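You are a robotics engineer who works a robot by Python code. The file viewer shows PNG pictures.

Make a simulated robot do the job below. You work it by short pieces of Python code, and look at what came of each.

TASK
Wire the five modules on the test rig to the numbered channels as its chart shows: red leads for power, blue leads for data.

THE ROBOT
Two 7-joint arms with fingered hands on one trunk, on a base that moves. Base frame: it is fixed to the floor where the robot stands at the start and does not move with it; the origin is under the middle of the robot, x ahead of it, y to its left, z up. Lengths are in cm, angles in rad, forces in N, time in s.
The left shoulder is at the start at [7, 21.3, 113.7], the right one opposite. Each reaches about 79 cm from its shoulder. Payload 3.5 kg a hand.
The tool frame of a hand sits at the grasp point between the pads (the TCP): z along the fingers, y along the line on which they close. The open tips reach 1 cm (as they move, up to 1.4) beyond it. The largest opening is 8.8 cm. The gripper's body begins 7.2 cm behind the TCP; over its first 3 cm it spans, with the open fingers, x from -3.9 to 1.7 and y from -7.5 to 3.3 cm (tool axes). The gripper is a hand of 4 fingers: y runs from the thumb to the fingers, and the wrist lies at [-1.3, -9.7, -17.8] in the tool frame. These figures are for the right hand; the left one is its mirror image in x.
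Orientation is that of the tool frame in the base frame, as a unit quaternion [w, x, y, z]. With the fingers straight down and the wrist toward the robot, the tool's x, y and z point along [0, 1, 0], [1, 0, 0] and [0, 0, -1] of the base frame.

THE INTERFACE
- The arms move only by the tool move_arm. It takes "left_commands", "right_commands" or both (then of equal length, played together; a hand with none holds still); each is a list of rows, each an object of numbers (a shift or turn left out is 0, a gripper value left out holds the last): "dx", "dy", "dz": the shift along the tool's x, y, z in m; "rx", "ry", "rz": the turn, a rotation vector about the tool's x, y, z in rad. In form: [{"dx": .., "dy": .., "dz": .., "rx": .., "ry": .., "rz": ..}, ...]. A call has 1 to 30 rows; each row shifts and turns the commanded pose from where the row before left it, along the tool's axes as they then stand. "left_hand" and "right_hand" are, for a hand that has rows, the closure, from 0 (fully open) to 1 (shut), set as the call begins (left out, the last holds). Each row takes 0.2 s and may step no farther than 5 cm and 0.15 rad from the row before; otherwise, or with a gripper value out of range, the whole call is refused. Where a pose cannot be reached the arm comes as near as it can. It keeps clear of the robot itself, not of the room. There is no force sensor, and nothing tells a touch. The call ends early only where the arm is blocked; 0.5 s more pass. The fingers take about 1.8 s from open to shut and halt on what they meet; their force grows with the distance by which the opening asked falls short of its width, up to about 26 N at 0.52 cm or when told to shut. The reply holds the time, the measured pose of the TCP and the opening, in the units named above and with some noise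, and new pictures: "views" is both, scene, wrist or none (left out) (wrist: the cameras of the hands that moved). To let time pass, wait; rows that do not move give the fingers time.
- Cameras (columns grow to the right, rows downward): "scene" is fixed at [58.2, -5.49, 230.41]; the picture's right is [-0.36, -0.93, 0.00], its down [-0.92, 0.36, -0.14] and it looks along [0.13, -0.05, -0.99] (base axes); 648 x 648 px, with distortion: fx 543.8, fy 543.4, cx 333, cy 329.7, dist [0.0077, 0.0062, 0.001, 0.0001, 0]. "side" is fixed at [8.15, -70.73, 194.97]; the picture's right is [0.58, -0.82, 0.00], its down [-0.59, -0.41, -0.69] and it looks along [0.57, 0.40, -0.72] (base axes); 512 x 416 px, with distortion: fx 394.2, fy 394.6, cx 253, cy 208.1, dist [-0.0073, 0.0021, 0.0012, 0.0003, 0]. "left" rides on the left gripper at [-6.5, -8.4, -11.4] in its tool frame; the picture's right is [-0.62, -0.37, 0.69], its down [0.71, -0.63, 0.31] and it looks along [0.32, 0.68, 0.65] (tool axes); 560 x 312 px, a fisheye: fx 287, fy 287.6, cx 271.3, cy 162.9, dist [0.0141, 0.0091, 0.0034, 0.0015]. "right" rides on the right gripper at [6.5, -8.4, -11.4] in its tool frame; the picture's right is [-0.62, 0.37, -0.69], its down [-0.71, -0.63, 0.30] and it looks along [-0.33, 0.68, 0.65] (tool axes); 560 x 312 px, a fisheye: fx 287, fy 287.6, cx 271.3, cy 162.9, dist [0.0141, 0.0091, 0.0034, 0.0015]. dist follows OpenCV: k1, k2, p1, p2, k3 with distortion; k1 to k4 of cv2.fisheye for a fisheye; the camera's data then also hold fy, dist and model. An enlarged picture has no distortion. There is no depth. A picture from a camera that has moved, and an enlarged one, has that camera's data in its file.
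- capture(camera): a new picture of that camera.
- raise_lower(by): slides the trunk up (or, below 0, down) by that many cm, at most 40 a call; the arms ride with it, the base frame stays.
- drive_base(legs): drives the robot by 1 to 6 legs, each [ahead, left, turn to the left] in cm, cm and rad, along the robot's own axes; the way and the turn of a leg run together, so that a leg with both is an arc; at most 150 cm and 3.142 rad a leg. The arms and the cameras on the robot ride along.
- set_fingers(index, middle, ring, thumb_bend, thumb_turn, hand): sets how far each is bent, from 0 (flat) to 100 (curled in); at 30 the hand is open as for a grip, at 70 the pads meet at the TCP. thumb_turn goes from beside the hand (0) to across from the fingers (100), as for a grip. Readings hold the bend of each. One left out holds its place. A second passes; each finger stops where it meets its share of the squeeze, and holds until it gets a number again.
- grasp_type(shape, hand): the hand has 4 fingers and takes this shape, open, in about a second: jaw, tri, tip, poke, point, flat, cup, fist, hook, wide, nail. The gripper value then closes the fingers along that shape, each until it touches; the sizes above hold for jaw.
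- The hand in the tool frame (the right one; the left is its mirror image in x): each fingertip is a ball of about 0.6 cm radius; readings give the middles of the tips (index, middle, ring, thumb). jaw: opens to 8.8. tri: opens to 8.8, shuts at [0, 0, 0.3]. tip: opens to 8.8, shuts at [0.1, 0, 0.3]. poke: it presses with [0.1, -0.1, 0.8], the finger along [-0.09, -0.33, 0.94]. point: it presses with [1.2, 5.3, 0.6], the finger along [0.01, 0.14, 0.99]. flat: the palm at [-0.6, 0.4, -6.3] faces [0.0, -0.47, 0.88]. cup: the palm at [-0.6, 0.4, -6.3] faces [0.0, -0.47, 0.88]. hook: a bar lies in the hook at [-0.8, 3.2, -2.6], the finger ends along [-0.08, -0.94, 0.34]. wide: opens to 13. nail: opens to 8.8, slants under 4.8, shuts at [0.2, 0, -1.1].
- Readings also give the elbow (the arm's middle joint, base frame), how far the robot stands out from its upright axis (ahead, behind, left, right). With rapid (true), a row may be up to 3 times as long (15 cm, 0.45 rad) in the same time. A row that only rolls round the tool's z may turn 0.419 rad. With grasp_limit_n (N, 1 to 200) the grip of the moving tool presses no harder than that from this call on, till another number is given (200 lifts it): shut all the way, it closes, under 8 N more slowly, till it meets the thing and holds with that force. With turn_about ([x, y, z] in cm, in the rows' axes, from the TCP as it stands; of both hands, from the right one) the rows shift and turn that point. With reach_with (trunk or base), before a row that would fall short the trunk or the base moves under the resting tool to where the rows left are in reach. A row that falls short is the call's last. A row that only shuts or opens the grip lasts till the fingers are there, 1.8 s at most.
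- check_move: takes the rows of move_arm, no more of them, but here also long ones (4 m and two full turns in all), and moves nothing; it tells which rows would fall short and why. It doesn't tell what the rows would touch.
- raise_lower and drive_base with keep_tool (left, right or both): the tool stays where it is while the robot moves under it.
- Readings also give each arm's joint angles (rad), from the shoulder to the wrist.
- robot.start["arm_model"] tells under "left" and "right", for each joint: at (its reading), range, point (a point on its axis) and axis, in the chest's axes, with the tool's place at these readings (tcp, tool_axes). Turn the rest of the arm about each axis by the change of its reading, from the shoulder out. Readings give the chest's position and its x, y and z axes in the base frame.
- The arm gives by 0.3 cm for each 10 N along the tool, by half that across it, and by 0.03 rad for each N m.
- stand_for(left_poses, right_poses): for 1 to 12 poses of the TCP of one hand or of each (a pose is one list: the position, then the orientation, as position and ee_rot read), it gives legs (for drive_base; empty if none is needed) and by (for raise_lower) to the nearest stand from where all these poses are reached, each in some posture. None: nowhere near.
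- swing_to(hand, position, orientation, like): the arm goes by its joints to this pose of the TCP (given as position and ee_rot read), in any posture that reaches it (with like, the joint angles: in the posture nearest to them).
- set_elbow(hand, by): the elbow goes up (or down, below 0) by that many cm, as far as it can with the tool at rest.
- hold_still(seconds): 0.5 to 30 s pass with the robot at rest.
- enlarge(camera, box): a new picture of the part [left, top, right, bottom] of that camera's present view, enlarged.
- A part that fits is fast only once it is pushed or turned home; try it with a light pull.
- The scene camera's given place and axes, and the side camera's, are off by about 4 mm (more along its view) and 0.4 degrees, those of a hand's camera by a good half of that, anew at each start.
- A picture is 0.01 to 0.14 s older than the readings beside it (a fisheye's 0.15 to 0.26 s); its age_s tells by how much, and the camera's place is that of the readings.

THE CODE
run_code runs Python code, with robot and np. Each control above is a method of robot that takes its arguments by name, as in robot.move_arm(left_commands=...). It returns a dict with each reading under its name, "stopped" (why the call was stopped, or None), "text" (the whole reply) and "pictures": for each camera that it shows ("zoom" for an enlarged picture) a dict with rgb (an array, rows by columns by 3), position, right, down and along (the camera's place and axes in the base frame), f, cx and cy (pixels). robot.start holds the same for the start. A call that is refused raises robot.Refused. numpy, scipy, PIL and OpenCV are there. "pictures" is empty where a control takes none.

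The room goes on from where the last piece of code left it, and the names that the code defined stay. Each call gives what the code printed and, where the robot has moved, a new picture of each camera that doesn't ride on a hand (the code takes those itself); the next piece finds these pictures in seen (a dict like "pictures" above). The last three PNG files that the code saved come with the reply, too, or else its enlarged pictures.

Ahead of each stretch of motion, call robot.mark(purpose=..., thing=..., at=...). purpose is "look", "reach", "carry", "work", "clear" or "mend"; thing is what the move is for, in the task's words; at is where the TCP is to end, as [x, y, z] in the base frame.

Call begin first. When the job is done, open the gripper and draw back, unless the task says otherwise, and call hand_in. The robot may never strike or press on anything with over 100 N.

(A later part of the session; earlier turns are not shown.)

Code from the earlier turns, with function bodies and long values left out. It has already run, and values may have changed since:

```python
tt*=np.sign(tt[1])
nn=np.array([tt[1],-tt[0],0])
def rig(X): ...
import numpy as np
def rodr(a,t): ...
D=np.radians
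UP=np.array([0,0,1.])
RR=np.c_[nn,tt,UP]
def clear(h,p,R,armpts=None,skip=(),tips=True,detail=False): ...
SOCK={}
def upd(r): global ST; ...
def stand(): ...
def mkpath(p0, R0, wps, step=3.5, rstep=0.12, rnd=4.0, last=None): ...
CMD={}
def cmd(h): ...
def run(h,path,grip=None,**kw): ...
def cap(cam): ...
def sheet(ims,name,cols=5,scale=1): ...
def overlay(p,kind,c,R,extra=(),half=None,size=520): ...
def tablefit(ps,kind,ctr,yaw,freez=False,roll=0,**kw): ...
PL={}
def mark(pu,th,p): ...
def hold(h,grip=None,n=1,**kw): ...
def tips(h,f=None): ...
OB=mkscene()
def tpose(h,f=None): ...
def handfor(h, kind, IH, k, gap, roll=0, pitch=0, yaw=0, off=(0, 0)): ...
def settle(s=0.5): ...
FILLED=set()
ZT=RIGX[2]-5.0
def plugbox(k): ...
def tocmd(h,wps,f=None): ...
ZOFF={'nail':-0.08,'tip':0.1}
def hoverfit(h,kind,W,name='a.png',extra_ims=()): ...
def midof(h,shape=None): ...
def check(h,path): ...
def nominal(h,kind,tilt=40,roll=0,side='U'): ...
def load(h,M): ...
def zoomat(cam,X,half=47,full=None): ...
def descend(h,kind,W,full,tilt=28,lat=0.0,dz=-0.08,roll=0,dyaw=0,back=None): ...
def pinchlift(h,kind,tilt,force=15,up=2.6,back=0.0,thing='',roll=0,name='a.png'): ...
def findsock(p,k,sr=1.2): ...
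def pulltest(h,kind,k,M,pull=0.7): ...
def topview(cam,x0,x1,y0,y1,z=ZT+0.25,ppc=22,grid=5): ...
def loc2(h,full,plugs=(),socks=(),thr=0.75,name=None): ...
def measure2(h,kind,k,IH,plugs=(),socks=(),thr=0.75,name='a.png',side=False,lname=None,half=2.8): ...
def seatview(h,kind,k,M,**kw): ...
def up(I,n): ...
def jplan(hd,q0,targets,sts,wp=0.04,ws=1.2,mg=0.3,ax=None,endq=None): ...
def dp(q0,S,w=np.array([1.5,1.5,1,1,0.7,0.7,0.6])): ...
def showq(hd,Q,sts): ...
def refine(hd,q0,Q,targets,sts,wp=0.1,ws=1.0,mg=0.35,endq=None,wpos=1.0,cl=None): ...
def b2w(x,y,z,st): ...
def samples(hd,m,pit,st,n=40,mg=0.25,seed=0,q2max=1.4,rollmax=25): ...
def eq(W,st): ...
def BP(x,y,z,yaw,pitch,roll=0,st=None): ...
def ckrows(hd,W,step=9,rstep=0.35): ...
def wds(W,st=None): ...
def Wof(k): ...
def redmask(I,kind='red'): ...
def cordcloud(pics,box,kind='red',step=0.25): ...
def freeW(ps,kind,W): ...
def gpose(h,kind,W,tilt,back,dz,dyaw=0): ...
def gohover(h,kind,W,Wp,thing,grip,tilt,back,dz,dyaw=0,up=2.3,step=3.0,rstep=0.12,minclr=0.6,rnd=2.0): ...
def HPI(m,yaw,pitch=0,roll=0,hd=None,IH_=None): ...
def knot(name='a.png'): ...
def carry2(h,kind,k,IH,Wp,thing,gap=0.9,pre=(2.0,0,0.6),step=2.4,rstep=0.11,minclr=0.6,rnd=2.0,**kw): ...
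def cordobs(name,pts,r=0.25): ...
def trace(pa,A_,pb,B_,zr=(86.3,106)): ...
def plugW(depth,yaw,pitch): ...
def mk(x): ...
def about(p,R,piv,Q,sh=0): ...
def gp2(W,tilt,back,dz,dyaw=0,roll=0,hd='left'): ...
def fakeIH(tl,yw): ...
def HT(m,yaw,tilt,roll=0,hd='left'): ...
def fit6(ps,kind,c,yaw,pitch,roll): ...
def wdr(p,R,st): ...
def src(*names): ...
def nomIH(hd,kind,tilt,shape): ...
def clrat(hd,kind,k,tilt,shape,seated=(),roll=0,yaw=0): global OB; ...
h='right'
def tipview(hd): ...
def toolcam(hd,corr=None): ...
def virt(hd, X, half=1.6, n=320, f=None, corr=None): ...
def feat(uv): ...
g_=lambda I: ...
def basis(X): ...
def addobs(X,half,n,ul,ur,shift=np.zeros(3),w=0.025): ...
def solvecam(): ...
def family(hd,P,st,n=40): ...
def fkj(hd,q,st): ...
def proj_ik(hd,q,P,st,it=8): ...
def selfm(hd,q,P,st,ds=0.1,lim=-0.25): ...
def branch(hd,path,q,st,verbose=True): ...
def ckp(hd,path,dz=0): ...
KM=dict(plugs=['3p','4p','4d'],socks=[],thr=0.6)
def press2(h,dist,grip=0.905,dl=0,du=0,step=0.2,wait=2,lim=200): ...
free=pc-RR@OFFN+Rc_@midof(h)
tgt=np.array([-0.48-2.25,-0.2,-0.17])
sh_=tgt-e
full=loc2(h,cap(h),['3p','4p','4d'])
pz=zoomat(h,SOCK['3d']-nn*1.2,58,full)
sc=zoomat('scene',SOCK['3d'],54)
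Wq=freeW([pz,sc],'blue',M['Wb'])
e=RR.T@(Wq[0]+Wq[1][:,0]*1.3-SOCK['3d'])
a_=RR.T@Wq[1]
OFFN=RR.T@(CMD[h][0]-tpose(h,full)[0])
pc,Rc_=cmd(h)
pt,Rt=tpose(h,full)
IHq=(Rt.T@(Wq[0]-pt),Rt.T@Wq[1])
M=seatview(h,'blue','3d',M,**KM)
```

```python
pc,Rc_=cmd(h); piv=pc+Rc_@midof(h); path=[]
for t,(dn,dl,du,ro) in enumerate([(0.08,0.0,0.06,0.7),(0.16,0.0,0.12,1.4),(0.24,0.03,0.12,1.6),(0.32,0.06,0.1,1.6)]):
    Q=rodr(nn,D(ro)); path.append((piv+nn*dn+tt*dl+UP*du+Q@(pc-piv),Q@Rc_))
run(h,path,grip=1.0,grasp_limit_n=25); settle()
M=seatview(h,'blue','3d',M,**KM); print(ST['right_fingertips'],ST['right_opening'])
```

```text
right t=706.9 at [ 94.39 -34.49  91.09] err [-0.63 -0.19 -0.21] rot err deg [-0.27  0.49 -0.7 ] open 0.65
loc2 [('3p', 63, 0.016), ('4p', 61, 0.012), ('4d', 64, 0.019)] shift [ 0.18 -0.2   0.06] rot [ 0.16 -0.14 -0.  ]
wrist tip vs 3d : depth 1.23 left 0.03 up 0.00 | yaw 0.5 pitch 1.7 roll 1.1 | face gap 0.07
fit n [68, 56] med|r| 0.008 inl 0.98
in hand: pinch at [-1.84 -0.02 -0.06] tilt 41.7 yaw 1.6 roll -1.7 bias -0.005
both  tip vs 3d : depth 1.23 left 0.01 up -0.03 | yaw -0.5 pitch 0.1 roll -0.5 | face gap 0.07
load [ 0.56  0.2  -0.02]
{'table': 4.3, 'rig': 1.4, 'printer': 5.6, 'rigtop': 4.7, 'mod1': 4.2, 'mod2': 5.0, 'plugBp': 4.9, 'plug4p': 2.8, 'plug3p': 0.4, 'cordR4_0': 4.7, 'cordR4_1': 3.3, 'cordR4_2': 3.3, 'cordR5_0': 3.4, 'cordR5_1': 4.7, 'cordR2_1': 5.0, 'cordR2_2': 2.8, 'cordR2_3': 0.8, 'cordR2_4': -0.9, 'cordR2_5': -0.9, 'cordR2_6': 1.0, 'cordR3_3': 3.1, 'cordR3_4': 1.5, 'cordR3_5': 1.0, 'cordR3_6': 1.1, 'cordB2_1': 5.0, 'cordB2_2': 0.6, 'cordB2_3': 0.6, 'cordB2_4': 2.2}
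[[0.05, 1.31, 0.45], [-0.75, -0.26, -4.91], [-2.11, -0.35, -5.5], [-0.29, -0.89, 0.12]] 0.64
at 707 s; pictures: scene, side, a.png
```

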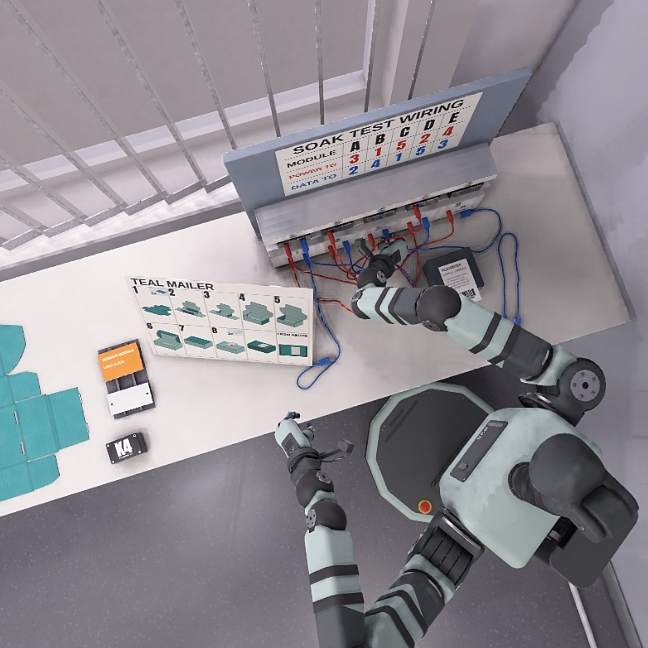

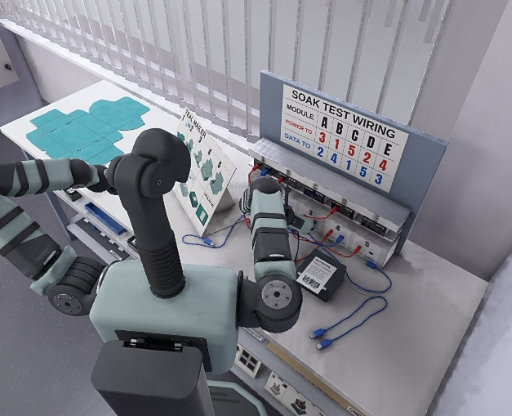

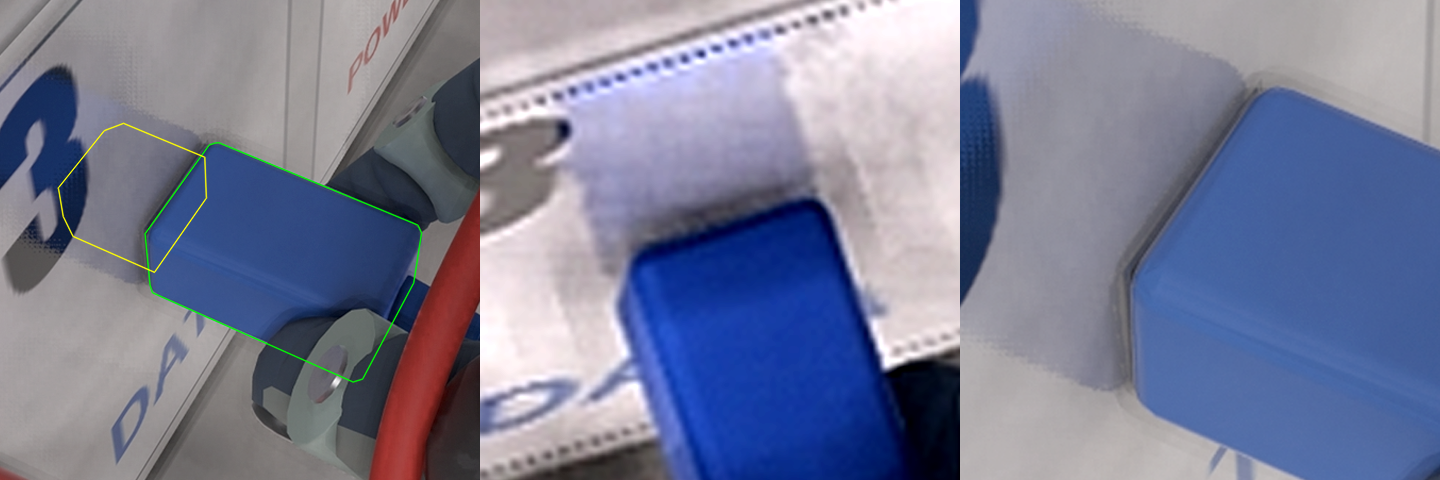

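```python
press2(h,0.22,grip=1.0,dl=0.03,du=0.0,wait=0,lim=25,step=0.11)
M=seatview(h,'blue','3d',M,**KM); print(ST['right_fingertips'],ST['right_opening'])
```

```text
right t=708.2 at [ 94.44 -34.47  91.1 ] err [-0.8  -0.19 -0.2 ] rot err deg [-0.06  0.59 -0.62] open 0.64
loc2 [('3p', 63, 0.014), ('4p', 60, 0.012), ('4d', 64, 0.016)] shift [ 0.07 -0.19  0.03] rot [ 0.07 -0.04 -0.01]
wrist tip vs 3d : depth 1.26 left 0.03 up -0.01 | yaw 0.2 pitch 1.2 roll 1.1 | face gap 0.04
fit n [68, 57] med|r| 0.007 inl 0.99
in hand: pinch at [-1.79 -0.03 -0.04] tilt 41.4 yaw 1.4 roll -2.2 bias -0.003
both  tip vs 3d : depth 1.26 left 0.03 up -0.01 | yaw -0.4 pitch 0.3 roll -0.9 | face gap 0.04
load [ 0.71  0.2  -0.06]
{'table': 4.3, 'rig': 1.3, 'printer': 5.7, 'rigtop': 4.6, 'mod1': 4.1, 'mod2': 4.9, 'plugBp': 4.8, 'plug4p': 2.9, 'plug3p': 0.4, 'cordR4_0': 4.7, 'cordR4_1': 3.3, 'cordR4_2': 3.4, 'cordR5_0': 3.4, 'cordR5_1': 4.8, 'cordR2_1': 5.0, 'cordR2_2': 2.8, 'cordR2_3': 0.8, 'cordR2_4': -0.9, 'cordR2_5': -1.0, 'cordR2_6': 1.0, 'cordR3_3': 3.2, 'cordR3_4': 1.6, 'cordR3_5': 1.1, 'cordR3_6': 1.2, 'cordB2_1': 5.0, 'cordB2_2': 0.6, 'cordB2_3': 0.7, 'cordB2_4': 2.3}
[[0.05, 1.31, 0.45], [-0.75, -0.26, -4.91], [-2.11, -0.35, -5.5], [-0.4, -0.81, 0.13]] 0.64
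at 709 s; pictures: scene, side, a.png
```

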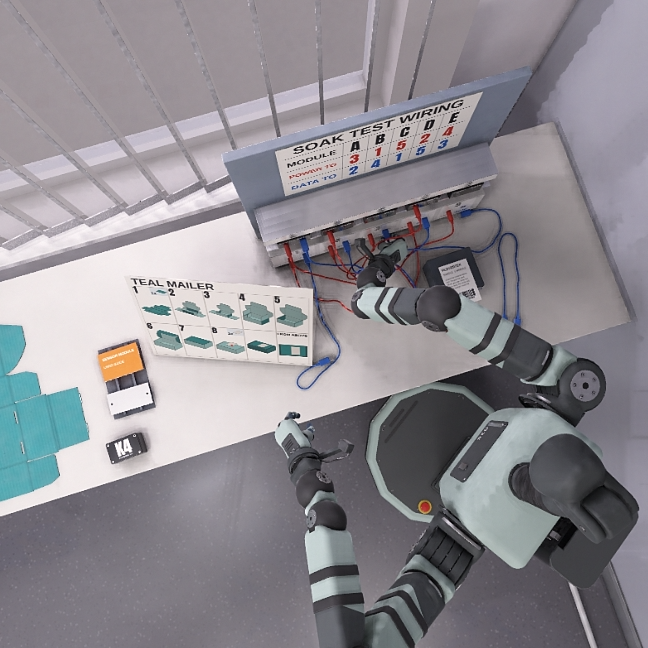

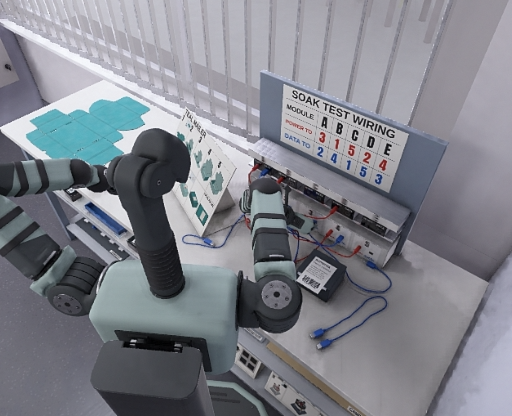

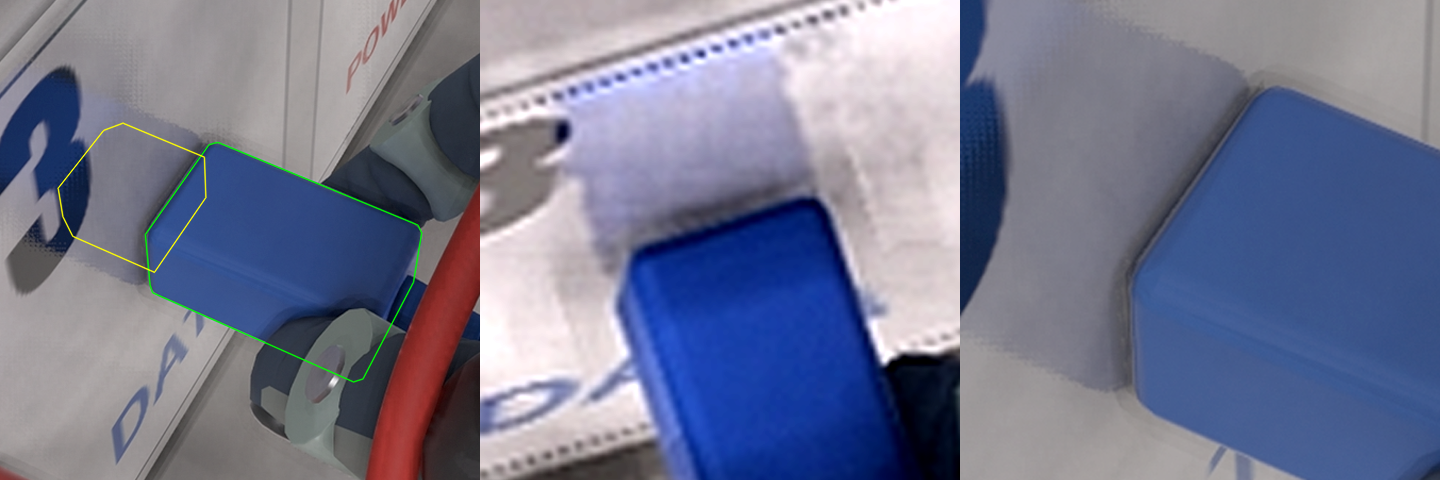

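```python
press2(h,0.17,grip=1.0,dl=0.04,du=0.0,wait=0,lim=25,step=0.1)
M=seatview(h,'blue','3d',M,**KM); print(ST['right_fingertips'],ST['right_opening'])
```

```text
right t=709.3 at [ 94.65 -34.39  91.13] err [-0.76 -0.13 -0.17] rot err deg [-0.06  0.59 -0.62] open 0.63
loc2 [('3p', 63, 0.014), ('4p', 57, 0.013), ('4d', 64, 0.018)] shift [ 0.06 -0.23  0.06] rot [ 0.14 -0.03 -0.04]
wrist tip vs 3d : depth 1.29 left 0.02 up -0.02 | yaw 0.3 pitch 1.5 roll 1.1 | face gap 0.01
fit n [67, 56] med|r| 0.007 inl 1.00
in hand: pinch at [-1.66 -0.06 -0.02] tilt 41.4 yaw 1.4 roll -2.4 bias -0.004
both  tip vs 3d : depth 1.28 left 0.02 up -0.01 | yaw -0.5 pitch 0.5 roll -1.1 | face gap 0.02
load [ 0.73  0.2  -0.07]
{'table': 4.3, 'rig': 1.1, 'printer': 5.8, 'rigtop': 4.5, 'mod1': 4.0, 'mod2': 4.8, 'plugBp': 4.7, 'plug4p': 2.9, 'plug3p': 0.4, 'cordR4_0': 4.5, 'cordR4_1': 3.2, 'cordR4_2': 3.3, 'cordR5_0': 3.5, 'cordR5_1': 4.9, 'cordR2_1': 5.0, 'cordR2_2': 2.9, 'cordR2_3': 0.9, 'cordR2_4': -1.0, 'cordR2_5': -1.0, 'cordR2_6': 1.0, 'cordR3_3': 3.3, 'cordR3_4': 1.7, 'cordR3_5': 1.2, 'cordR3_6': 1.3, 'cordB2_1': 5.1, 'cordB2_2': 0.7, 'cordB2_3': 0.7, 'cordB2_4': 2.2}
[[-0.03, 1.4, 0.57], [-0.75, -0.26, -4.91], [-2.11, -0.35, -5.5], [-0.48, -0.78, 0.06]] 0.63
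at 710 s; pictures: scene, side, a.png
```

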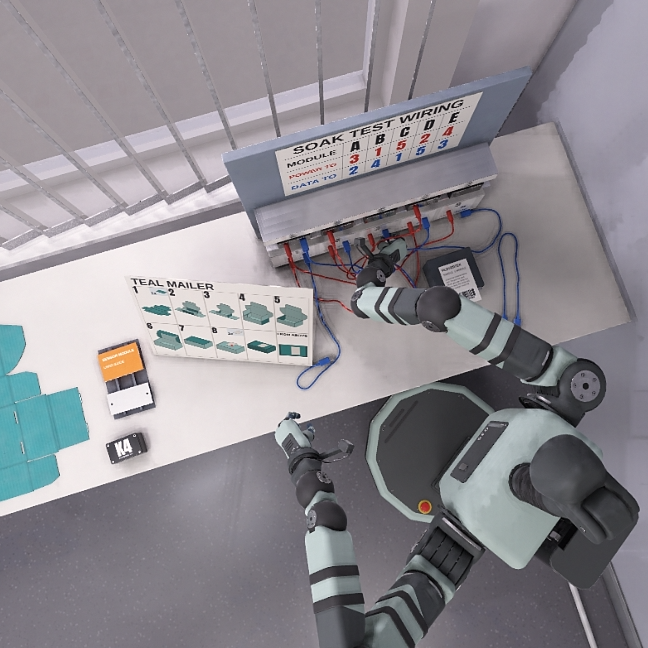

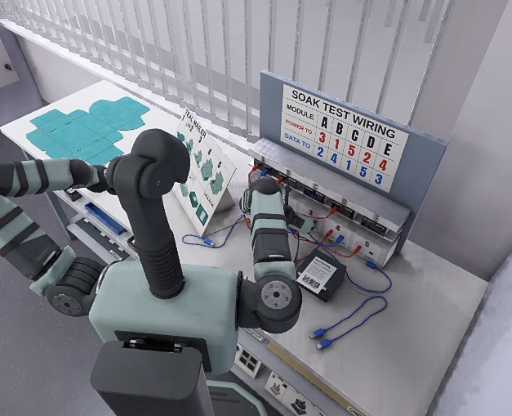

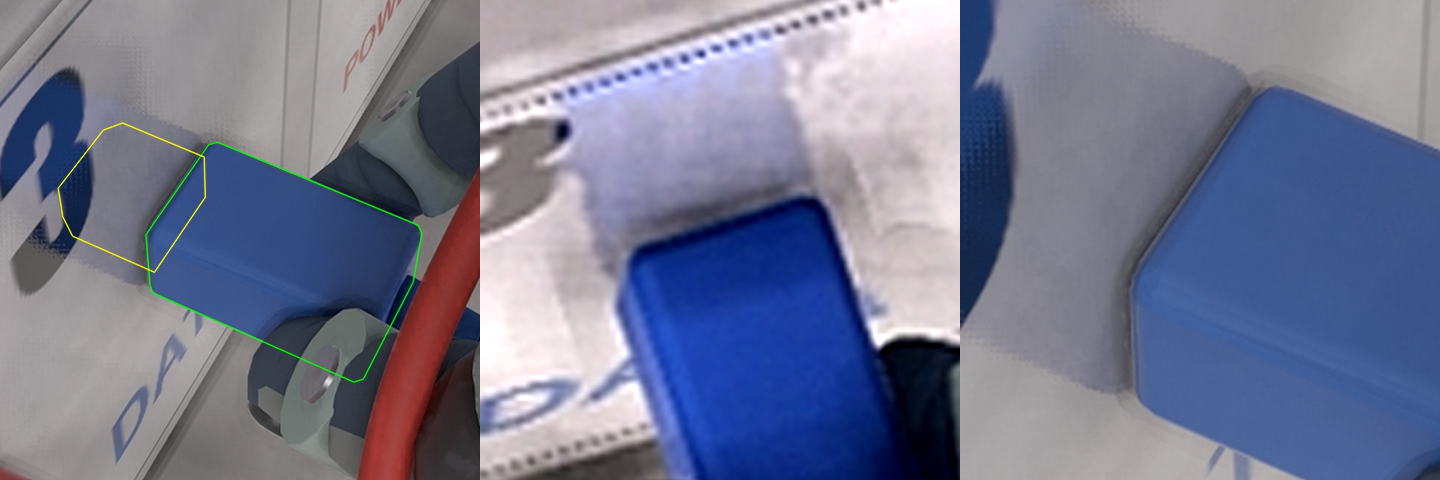

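```python
pulltest(h,'blue','3d',M,0.7)
full=loc2(h,cap(h),['3p','4p','4d']); pz=zoomat(h,SOCK['3d']-nn*1.2,58,full); pz['dx']=full['dx']; sc=zoomat('scene',SOCK['3d'],54)
Wq=freeW([pz,sc],'blue',M['Wb']); print('gap',-nn@(Wq[0]-SOCK['3d']),[Wq[1].T@(t-Wq[0]) for t in tips(h,full)],ST['right_opening'])
```

```text
right t=711.4 at [ 94.18 -34.44  91.11] err [ 0.2  -0.13 -0.22] rot err deg [-0.02 -0.03 -0.12] open 0.46
hand moved [-0.49  0.06  0.02]
loc2 [('3p', 62, 0.013), ('4p', 60, 0.012), ('4d', 64, 0.016)] shift [ 0.03 -0.11 -0.01] rot [-0.02 -0.05 -0.03]
fit n [67, 62] med|r| 0.005 inl 0.99
gap 0.03293971997575316 [array([-1.81, -1.23, -0.27]), array([-2.17,  1.23, -0.04])] 0.5
at 712 s; pictures: scene, side, a.png
```

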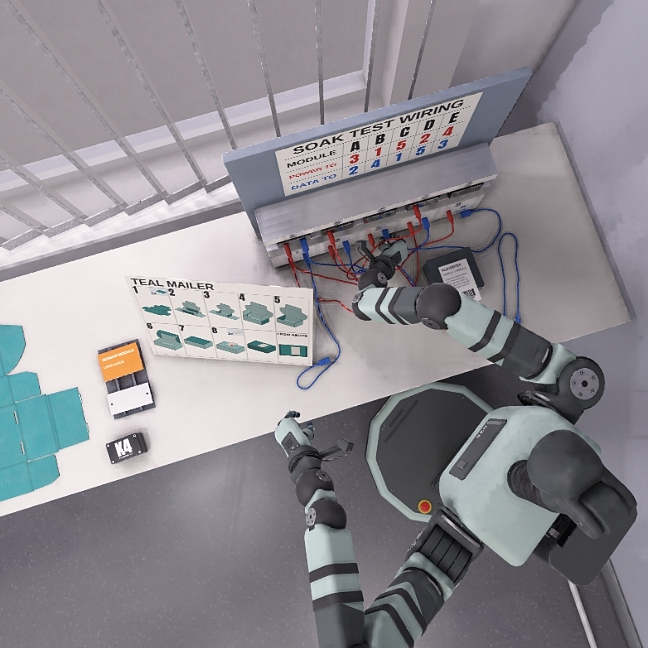

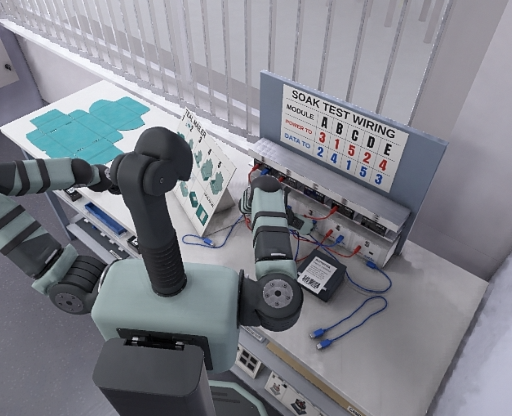

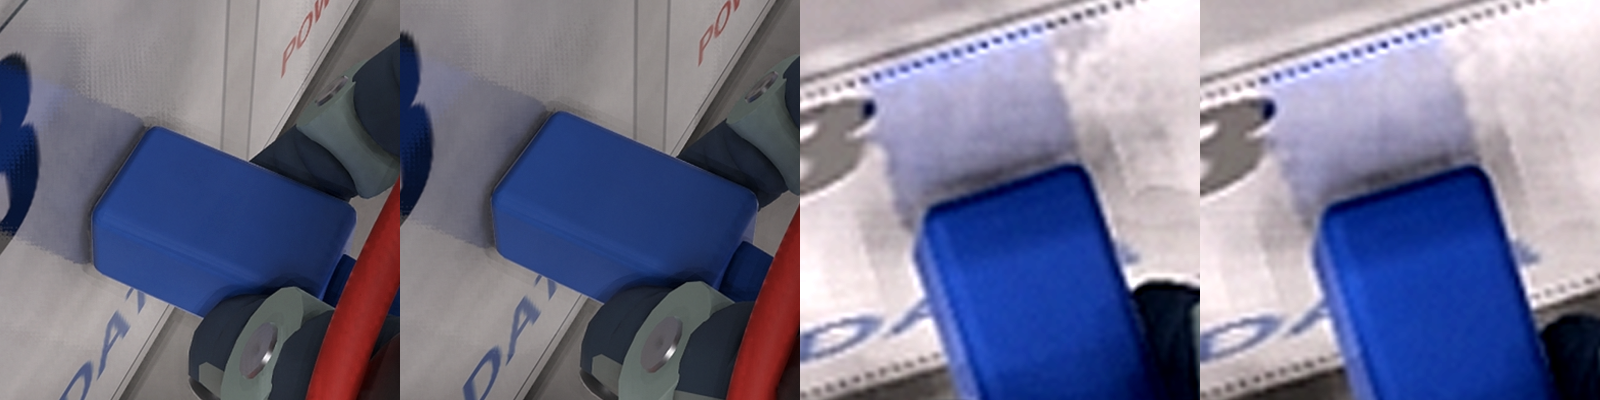

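```python
I=topview('scene',56,100,-84,-46,ppc=24); J=topview('side',56,100,-84,-46,ppc=24); sheet([I,J],'a.png',2)
P_=[zoomat('scene',np.array([93,-58,ZT]),54),zoomat('side',np.array([93,-58,ZT]),43)]
PL['b4a']=tablefit(P_,'blue',np.array([93.4,-57.6]),D(88)); sheet([overlay(p,'blue',*PL['b4a'],size=500,half=4) for p in P_],'b.png',2)
print(rig(PL['b4a'][0]),OB['rig'],OB['rigtop'],OB['printer'])
```

```text
Traceback (most recent call last):
  File "code335", line 3, in <module>
    PL['b4a']=tablefit(P_,'blue',np.array([93.4,-57.6]),D(88)); sheet([overlay(p,'blue',*PL['b4a'],size=500,half=4) for p in P_],'b.png',2)
              ~~~~~~~~^^^^^^^^^^^^^^^^^^^^^^^^^^^^^^^^^^^^^^^^
  File "code52", line 26, in fitplug
    if not E or E[0][0]['cam']!=ps[0]['cam']: raise RuntimeError('plug not found')
                                              ^^^^^^^^^^^^^^^^^^^^^^^^^^^^^^^^^^^^
RuntimeError: plug not found
at 712 s; pictures: a.png
```

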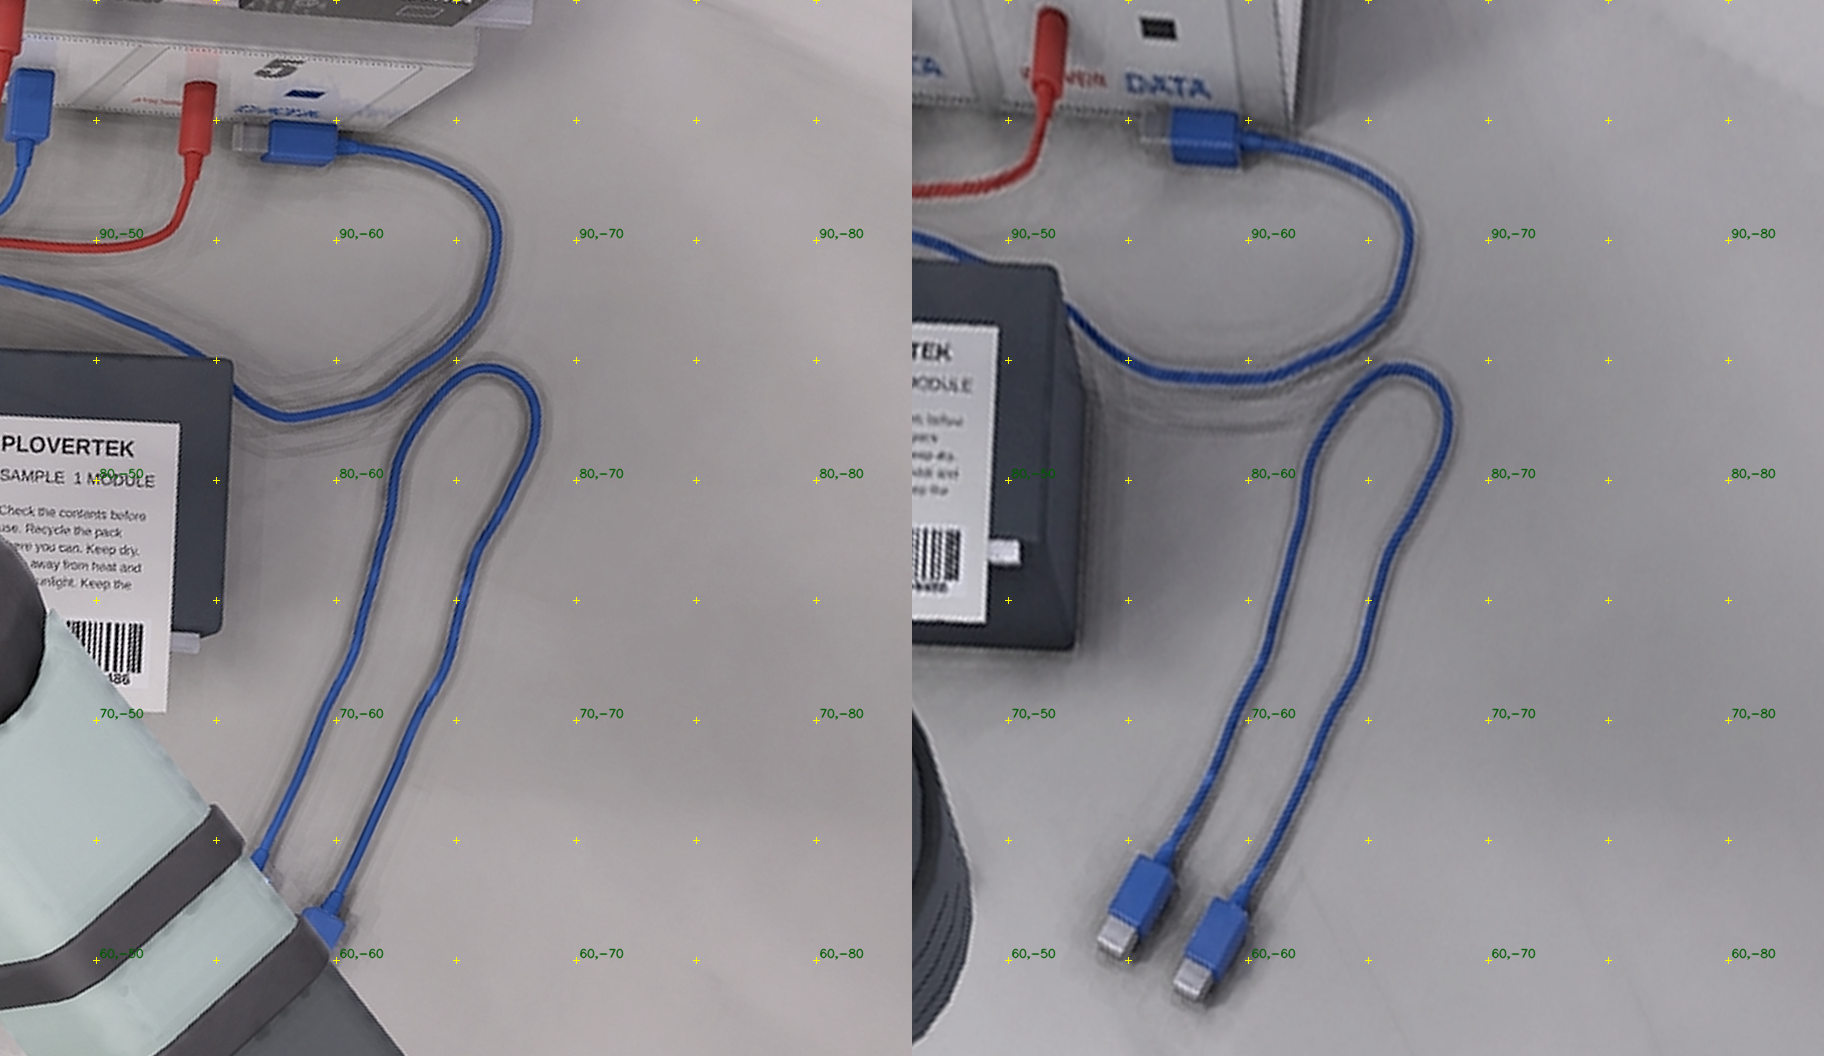

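```python
PL['b4a']=tablefit(P_,'blue',np.array([93.9,-58.4]),D(89))
P5=[zoomat('side',np.array([61.5,-57,ZT]),43)]
print(tablefit(P5,'blue',np.array([62.5,-55.6]),D(150))[0],PL['b5a'][0])
ZOFF['tip']=0.1
W=PL['b5a']; c_,R_=PL['b5b']; OB['twin']=('b',c_-R_[:,0]*1.0,R_,np.array([2.4,0.79,0.59]))
g,G=gpose(h,'blue',W,40,2.15,0.06); print(g,clear(h,g,G,detail=True,tips=False),clear(h,g,G,detail=True))
H_=lambda m,yaw,tl=41:HT(m,yaw,tl,hd='right')
p0,R0=cmd(h)
Wp=[(p0+UP*1.3-nn*1.0,R0),H_((91.6,-35.6,93.6),-2),H_((89,-38.8,95),11),H_((88,-43,96.3),32),H_((87.8,-51,96.8),55),H_((85,-59,96),86),H_((74,-60,94),125)]
path=mkpath(p0,R0,Wp+[(g+UP*4.8,G),(g+UP*2.3,G)],step=3.0,rstep=0.13,rnd=2)
for P in path[::2]:
    c=clear(h,*P,detail=True); k=sorted(c,key=c.get)[:3]; print(np.round(P[0],1),wdr(*P,stand()),[(a,c[a]) for a in k])
print(len(path),check(h,path+[(g,G)]))
IH=nominal(h,'blue',40); IH=(midof(h)+IH[1][:,0]*2.1,IH[1])
back=[(g,G),(g+UP*3,G),HPI((74,-60,93),125),HPI((84,-61,94),85),HPI((88,-60,94),45),HPI((89,-58,93),10),handfor(h,'blue',IH,'5d',0.9),handfor(h,'blue',IH,'5d',-2.3)]
print(ckrows(h,Wp+back,step=9,rstep=0.3))
```

```text
fit n [68, 84] med|r| 0.017 inl 0.78
blue centre [ 93.98 -58.29  86.72] yaw 85.5 pitch 0.0
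fit n [68] med|r| 0.003 inl 0.99
blue centre [ 62.46 -55.62  86.72] yaw 150.4 pitch -0.0
[ 61.28 -54.95  86.72] [ 61.29 -54.98  86.72]
[ 63.33 -56.17  86.97] {'table': 1.0, 'printer': 4.4, 'label': 4.8, 'twin': 0.6} {'table': 0.0, 'printer': 4.4, 'label': 4.8, 'twin': 0.1}
[ 93.  -34.4  92.6] 47 [('cordR2_4', -1.2), ('cordR2_3', -0.5), ('cordR2_5', -0.1)]
[ 89.5 -37.9  94.8] 39 [('cordR2_4', -0.8), ('cordR2_3', -0.3), ('cordR2_5', 1.1)]
[ 88.3 -41.   95.9] 33 [('cordR2_3', 1.4), ('cordR2_2', 1.5), ('cordR2_4', 2.2)]
[ 87.8 -44.6  96.6] 30 [('printer', 3.3), ('label', 4.3), ('cordR2_2', 4.4)]
[ 87.7 -49.6  96.9] 30 [('printer', 3.6), ('label', 5.1), ('cordR3_0', 5.1)]
[ 86.8 -53.8  96.7] 32 [('printer', 3.0), ('label', 4.7), ('mod4', 5.3)]
[ 85.5 -57.5  96.4] 36 [('printer', 3.7), ('rig', 6.0), ('mod4', 6.0)]
[ 82.8 -59.4  95.8] 39 [('printer', 5.3)]
[ 78.7 -59.8  95. ] 40 [('printer', 5.3)]
[ 74.6 -60.1  94.3] 41 [('printer', 5.4)]
[ 69.4 -58.4  93.1] 39 [('printer', 3.6), ('label', 5.5)]
[ 64.1 -56.4  91.8] 36 [('label', 3.8), ('twin', 3.9), ('printer', 4.5)]
[ 63.3 -56.2  89.3] 37 [('twin', 1.6), ('table', 2.3), ('label', 4.2)]
25 every row is in reach
(20, 'every row is in reach')
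at 712 s; pictures: scene, side, 2679_zoom.png
```

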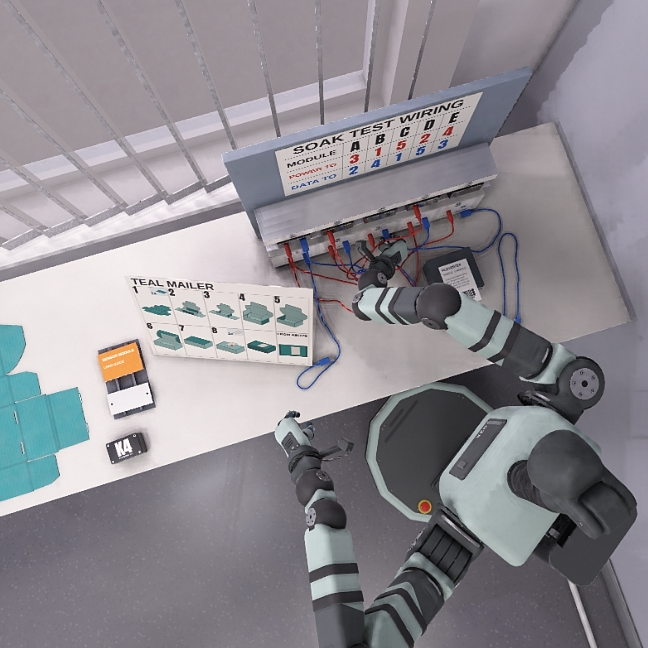

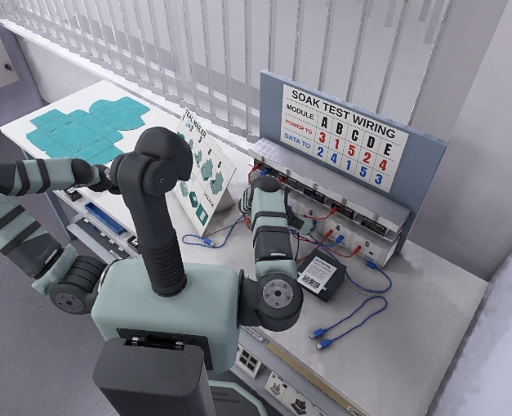

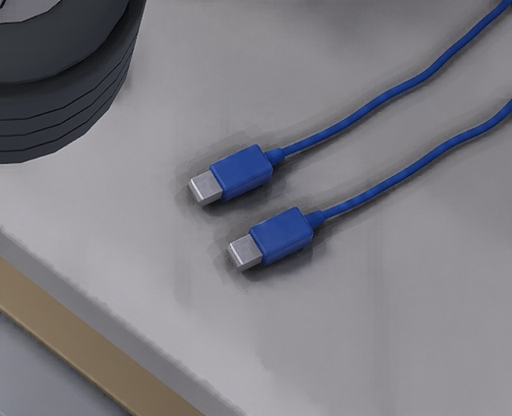

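```python
FILLED.add('3d'); plugbox('3d'); mark('clear','blue lead in 3 DATA',path[5][0])
hold(h,0.745,grasp_limit_n=5)
run(h,path[:6]); 
f=cap(h); sheet([up(f['rgb'],1000),up(zoomat('scene',np.array([89,-38,92.]),60)['rgb'],700)],'a.png',2)
```

```text
open 2.36 tips [0.02, 1.79, 0.32] [0.08, -1.93, 0.28] None
right t=714.6 at [ 88.05 -42.37  95.94] err [ 0.08  0.16 -0.35] rot err deg [-0.05  0.11  0.2 ] open 2.25
at 715 s; pictures: scene, side, a.png
```

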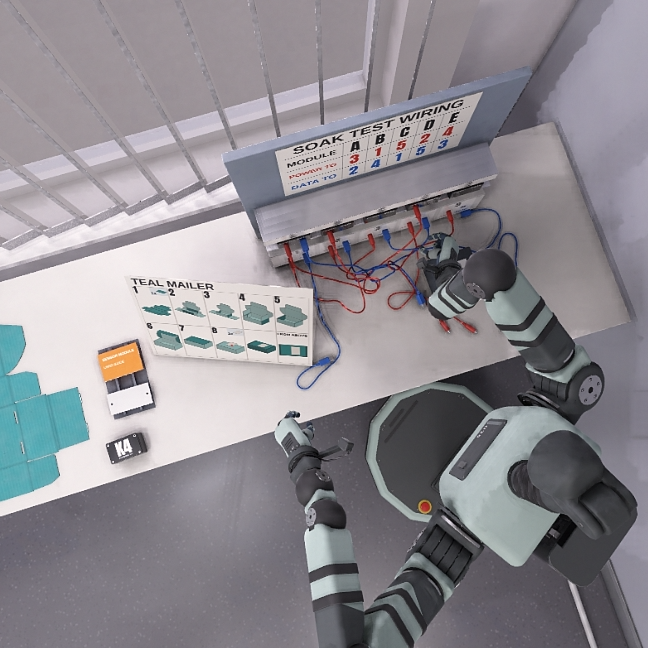

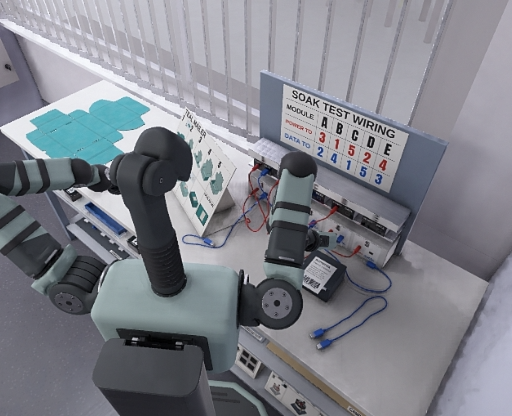

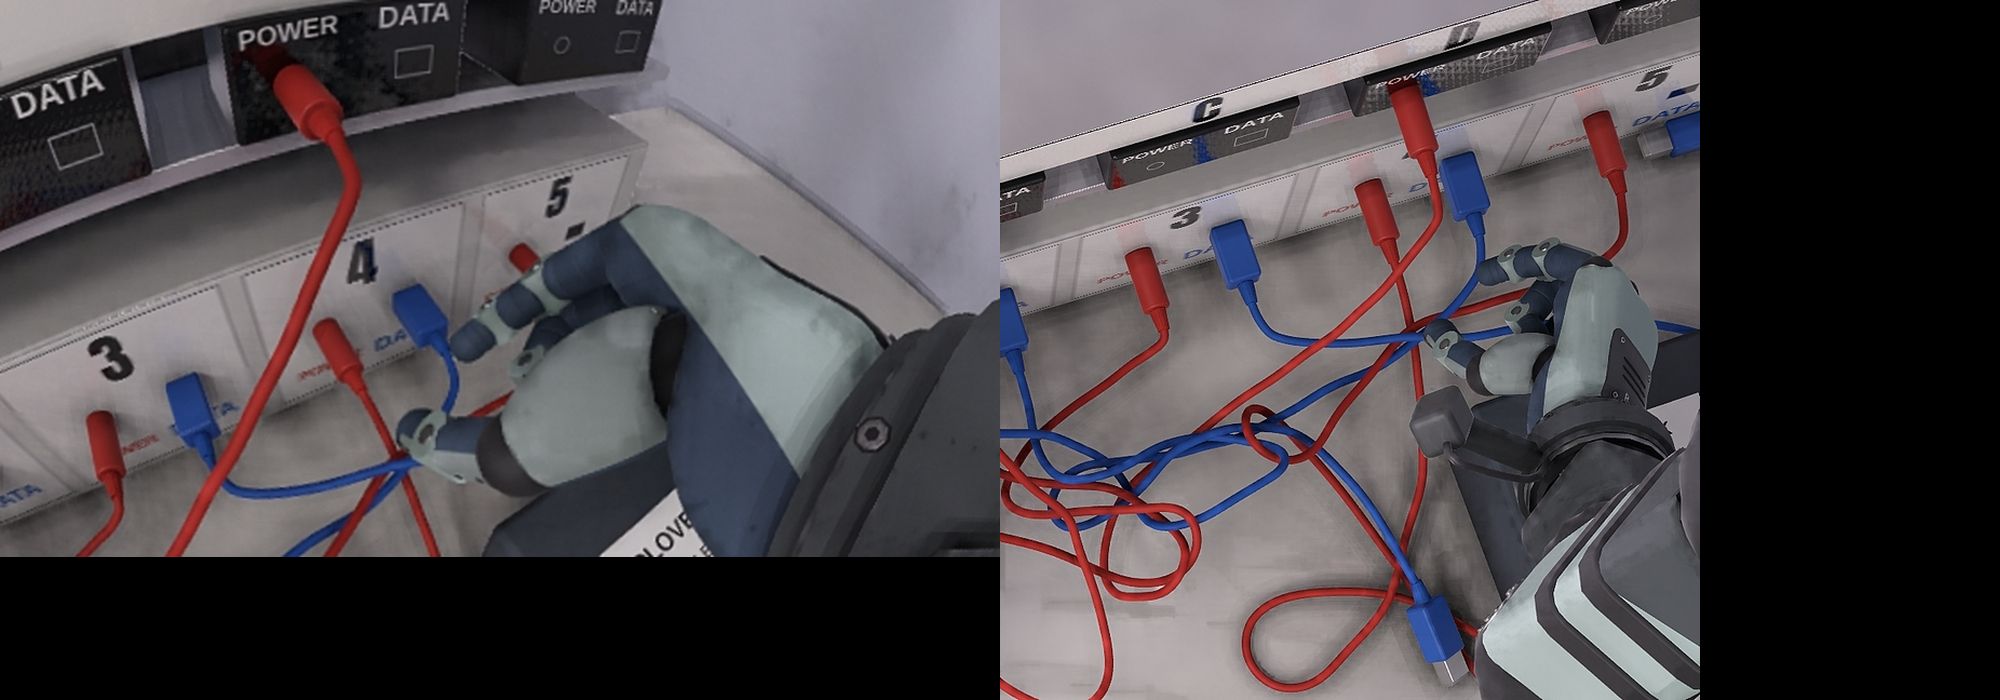

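```python
f=loc2(h,cap(h),['3p','3d','4p','4d','Dp'],['Cd','Dd','Ep','Ed'],0.6)
for k in('Cd','Dd','Ep','Ed'):
    p=zoomat(h,SOCK[k],70,f); p['dx']=f['dx']; X_,sc,uv,J=findsock(p,k); print(k,round(sc,2),RR.T@(X_-SOCK[k]))
mark('reach','blue lead for 5 DATA',g); run(h,path[6:]); settle()
print(ST['right_joint angles'],ST['right_elbow'])
W2,full=hoverfit(h,'blue',W,extra_ims=[zoomat('side',W[0],43)['rgb']])
```

```text
loc2 [('3p', 68, 0.029), ('3d', 67, 0.016), ('4p', 62, 0.011), ('4d', 68, 0.026), ('Dp', 66, 0.032), ('Cd', array([0.01, 0.01])), ('Dd', array([-0.,  0.])), ('Ep', array([-0.01, -0.  ])), ('Ed', array([-0.01, -0.  ]))] shift [ 0.07 -0.24  0.07] rot [-0.04 -0.16 -0.05]
Cd 1.17 [-0.    0.    0.01]
Dd 1.16 [-0.   -0.01  0.  ]
Ep 1.16 [ 0. -0. -0.]
Ed 1.19 [-0.   -0.02 -0.  ]
right t=719.5 at [ 63.33 -56.12  89.08] err [-0.    0.05 -0.19] rot err deg [0.11 0.18 0.1 ] open 2.25
[2.166, 1.002, -0.897, 1.916, -1.045, -0.646, -1.265] [69.27, -66.82, 128.34]
fit n [62] med|r| 0.004 inl 1.00
camera shift [-0.07 -0.14 -0.13] prior [-0.06 -0.01 -0.09] dyaw 0.2 tips in plug frame [array([-2.17, -1.64,  2.28]), array([-2.14,  1.88,  2.12])]
at 720 s; pictures: scene, side, a.png
```

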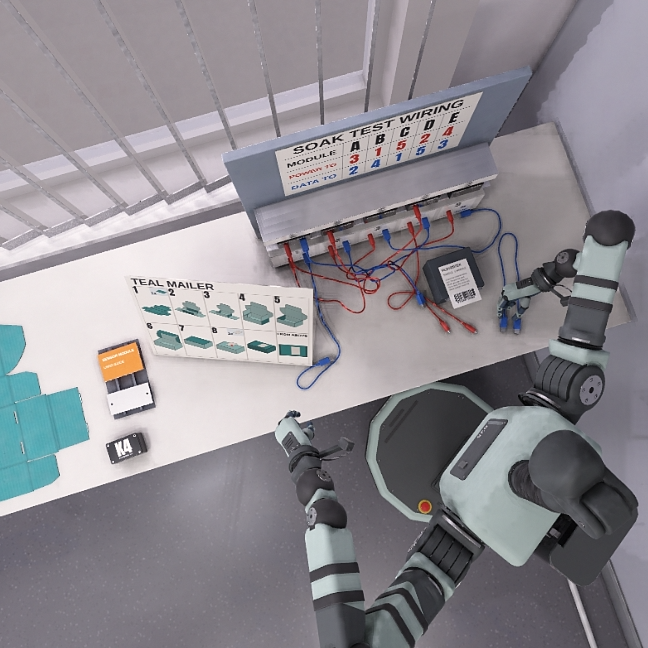

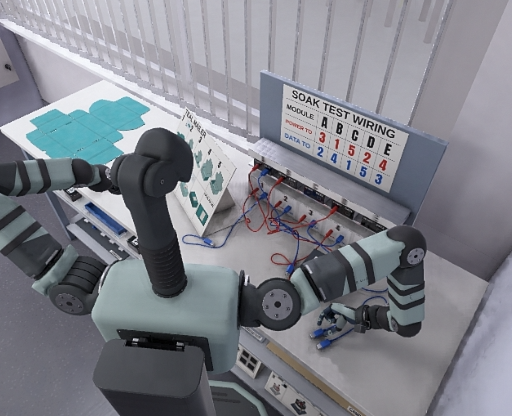

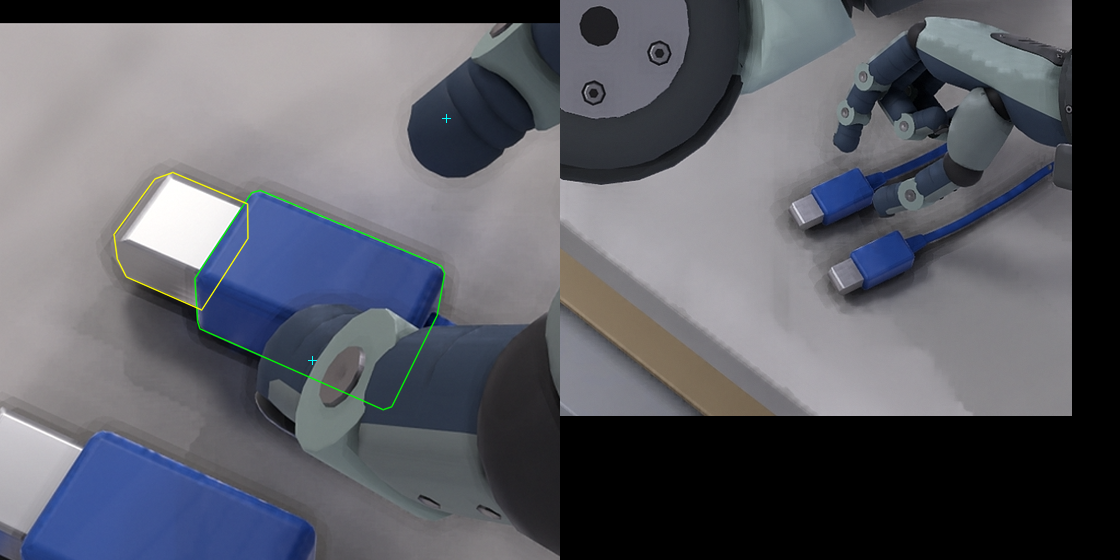

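```python
g,G=descend(h,'blue',W2,full,tilt=40,dz=0.03,back=2.22,lat=-0.06); settle()
W3,full=hoverfit(h,'blue',W2,extra_ims=[zoomat('side',W[0],43)['rgb']])
```

```text
clr {'table': 1.0, 'printer': 4.3, 'label': 4.7, 'twin': 0.6}
right t=721.3 at [ 63.5  -56.05  86.96] err [ 0.1   0.02 -0.12] rot err deg [0.27 0.23 0.05] open 2.29
fit n [73] med|r| 0.004 inl 0.97
camera shift [ 0.05 -0.14 -0.09] prior [ 0.05 -0.1  -0.05] dyaw 0.0 tips in plug frame [array([-2.13, -1.89,  0.12]), array([-2.06,  1.63,  0.06])]
at 722 s; pictures: scene, side, a.png
```

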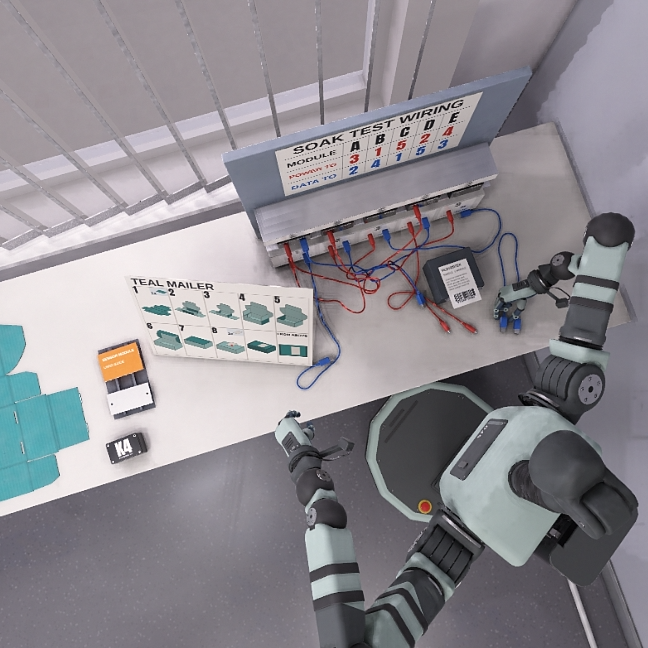

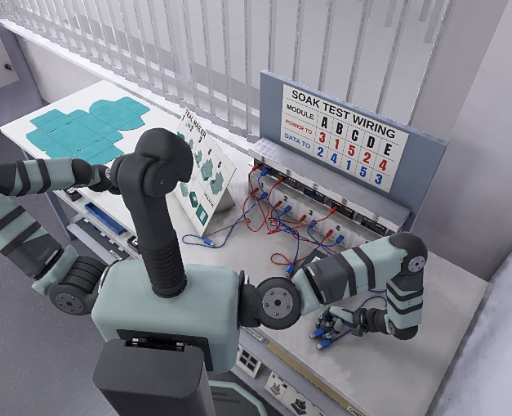

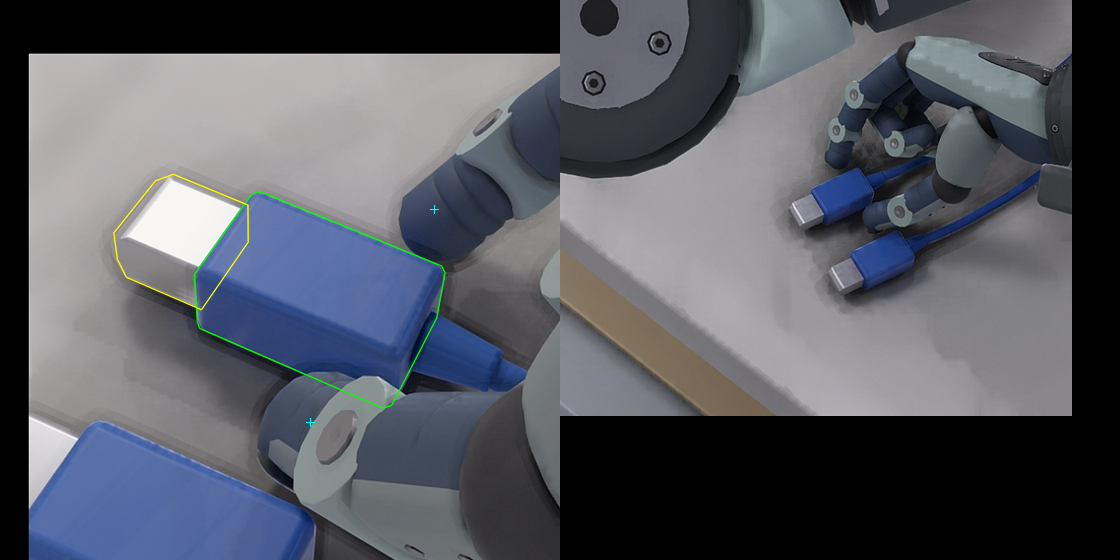

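```python
pc,Rc_=cmd(h); CMD_=(pc-UP*0.08,Rc_); run(h,[CMD_])
IH=pinchlift(h,'blue',40,force=17,up=2.6,thing='blue lead for 5 DATA'); OB.pop('twin',None)
t5=handfor(h,'blue',IH,'5d',0.9)
Wp=[HPI((68,-58,92),138),HPI((76,-60.5,94),115),HPI((84,-62,94.5),80),HPI((87.8,-61,94),42),HPI((89,-58.3,92.8),10)]
b=(t5[0]-nn*0.6+UP*0.5,t5[1])
path=mkpath(*cmd(h),tocmd(h,Wp+[b,t5]),step=2.4,rstep=0.115,rnd=2)
for P in path[::2]:
    c=clear(h,*P,detail=True); k=sorted(c,key=c.get)[:3]; print(np.round(P[0],1),wdr(*P,stand()),[(a,c[a]) for a in k])
print(len(path),check(h,path+[(path[-1][0]+nn*3.3,path[-1][1])]))
```

```text
right t=722.3 at [ 63.53 -56.05  86.94] err [ 0.13  0.02 -0.06] rot err deg [0.19 0.36 0.09] open 2.28
open 0.93 tips [0.07, 1.3, 0.44] [0.09, -1.27, 0.3] None
right t=724.4 at [ 63.39 -55.89  89.44] err [-0.01  0.18 -0.16] rot err deg [ 0.23  0.24 -0.06] open 1.13
fit n [65] med|r| 0.002 inl 0.98
in hand: pinch at [-2.35 -0.01 -0.02] tilt 40.6 yaw 3.5 roll 0.3 bias 0.004
[ 64.5 -56.6  90.2] 37 [('table', 3.2), ('label', 3.8), ('printer', 4.2)]
[ 68.4 -58.4  92.3] 39 [('printer', 3.4), ('label', 5.2), ('table', 5.3)]
[ 72.7 -59.8  93.5] 40 [('printer', 5.0)]
[ 76.8 -61.   94.3] 41 []
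[ 79.8 -61.6  94.5] 40 []
[ 82.7 -62.2  94.7] 39 []
[ 84.7 -62.2  94.7] 37 []
[ 85.9 -61.8  94.5] 35 []
[ 87.2 -61.4  94.3] 33 [('rig', 5.3)]
[ 87.9 -60.6  94. ] 32 [('rig', 4.9), ('printer', 5.3)]
[ 88.4 -59.4  93.5] 32 [('printer', 4.1), ('rig', 4.8), ('plug5p', 5.7)]
[ 88.9 -58.1  92.8] 34 [('printer', 3.1), ('plug5p', 4.0), ('cordR3_0', 4.0)]
[ 89.4 -56.8  91.9] 36 [('printer', 2.2), ('cordR3_0', 2.2), ('plug5p', 2.3)]
26 every row is in reach
at 725 s; pictures: scene, side, a.png
```

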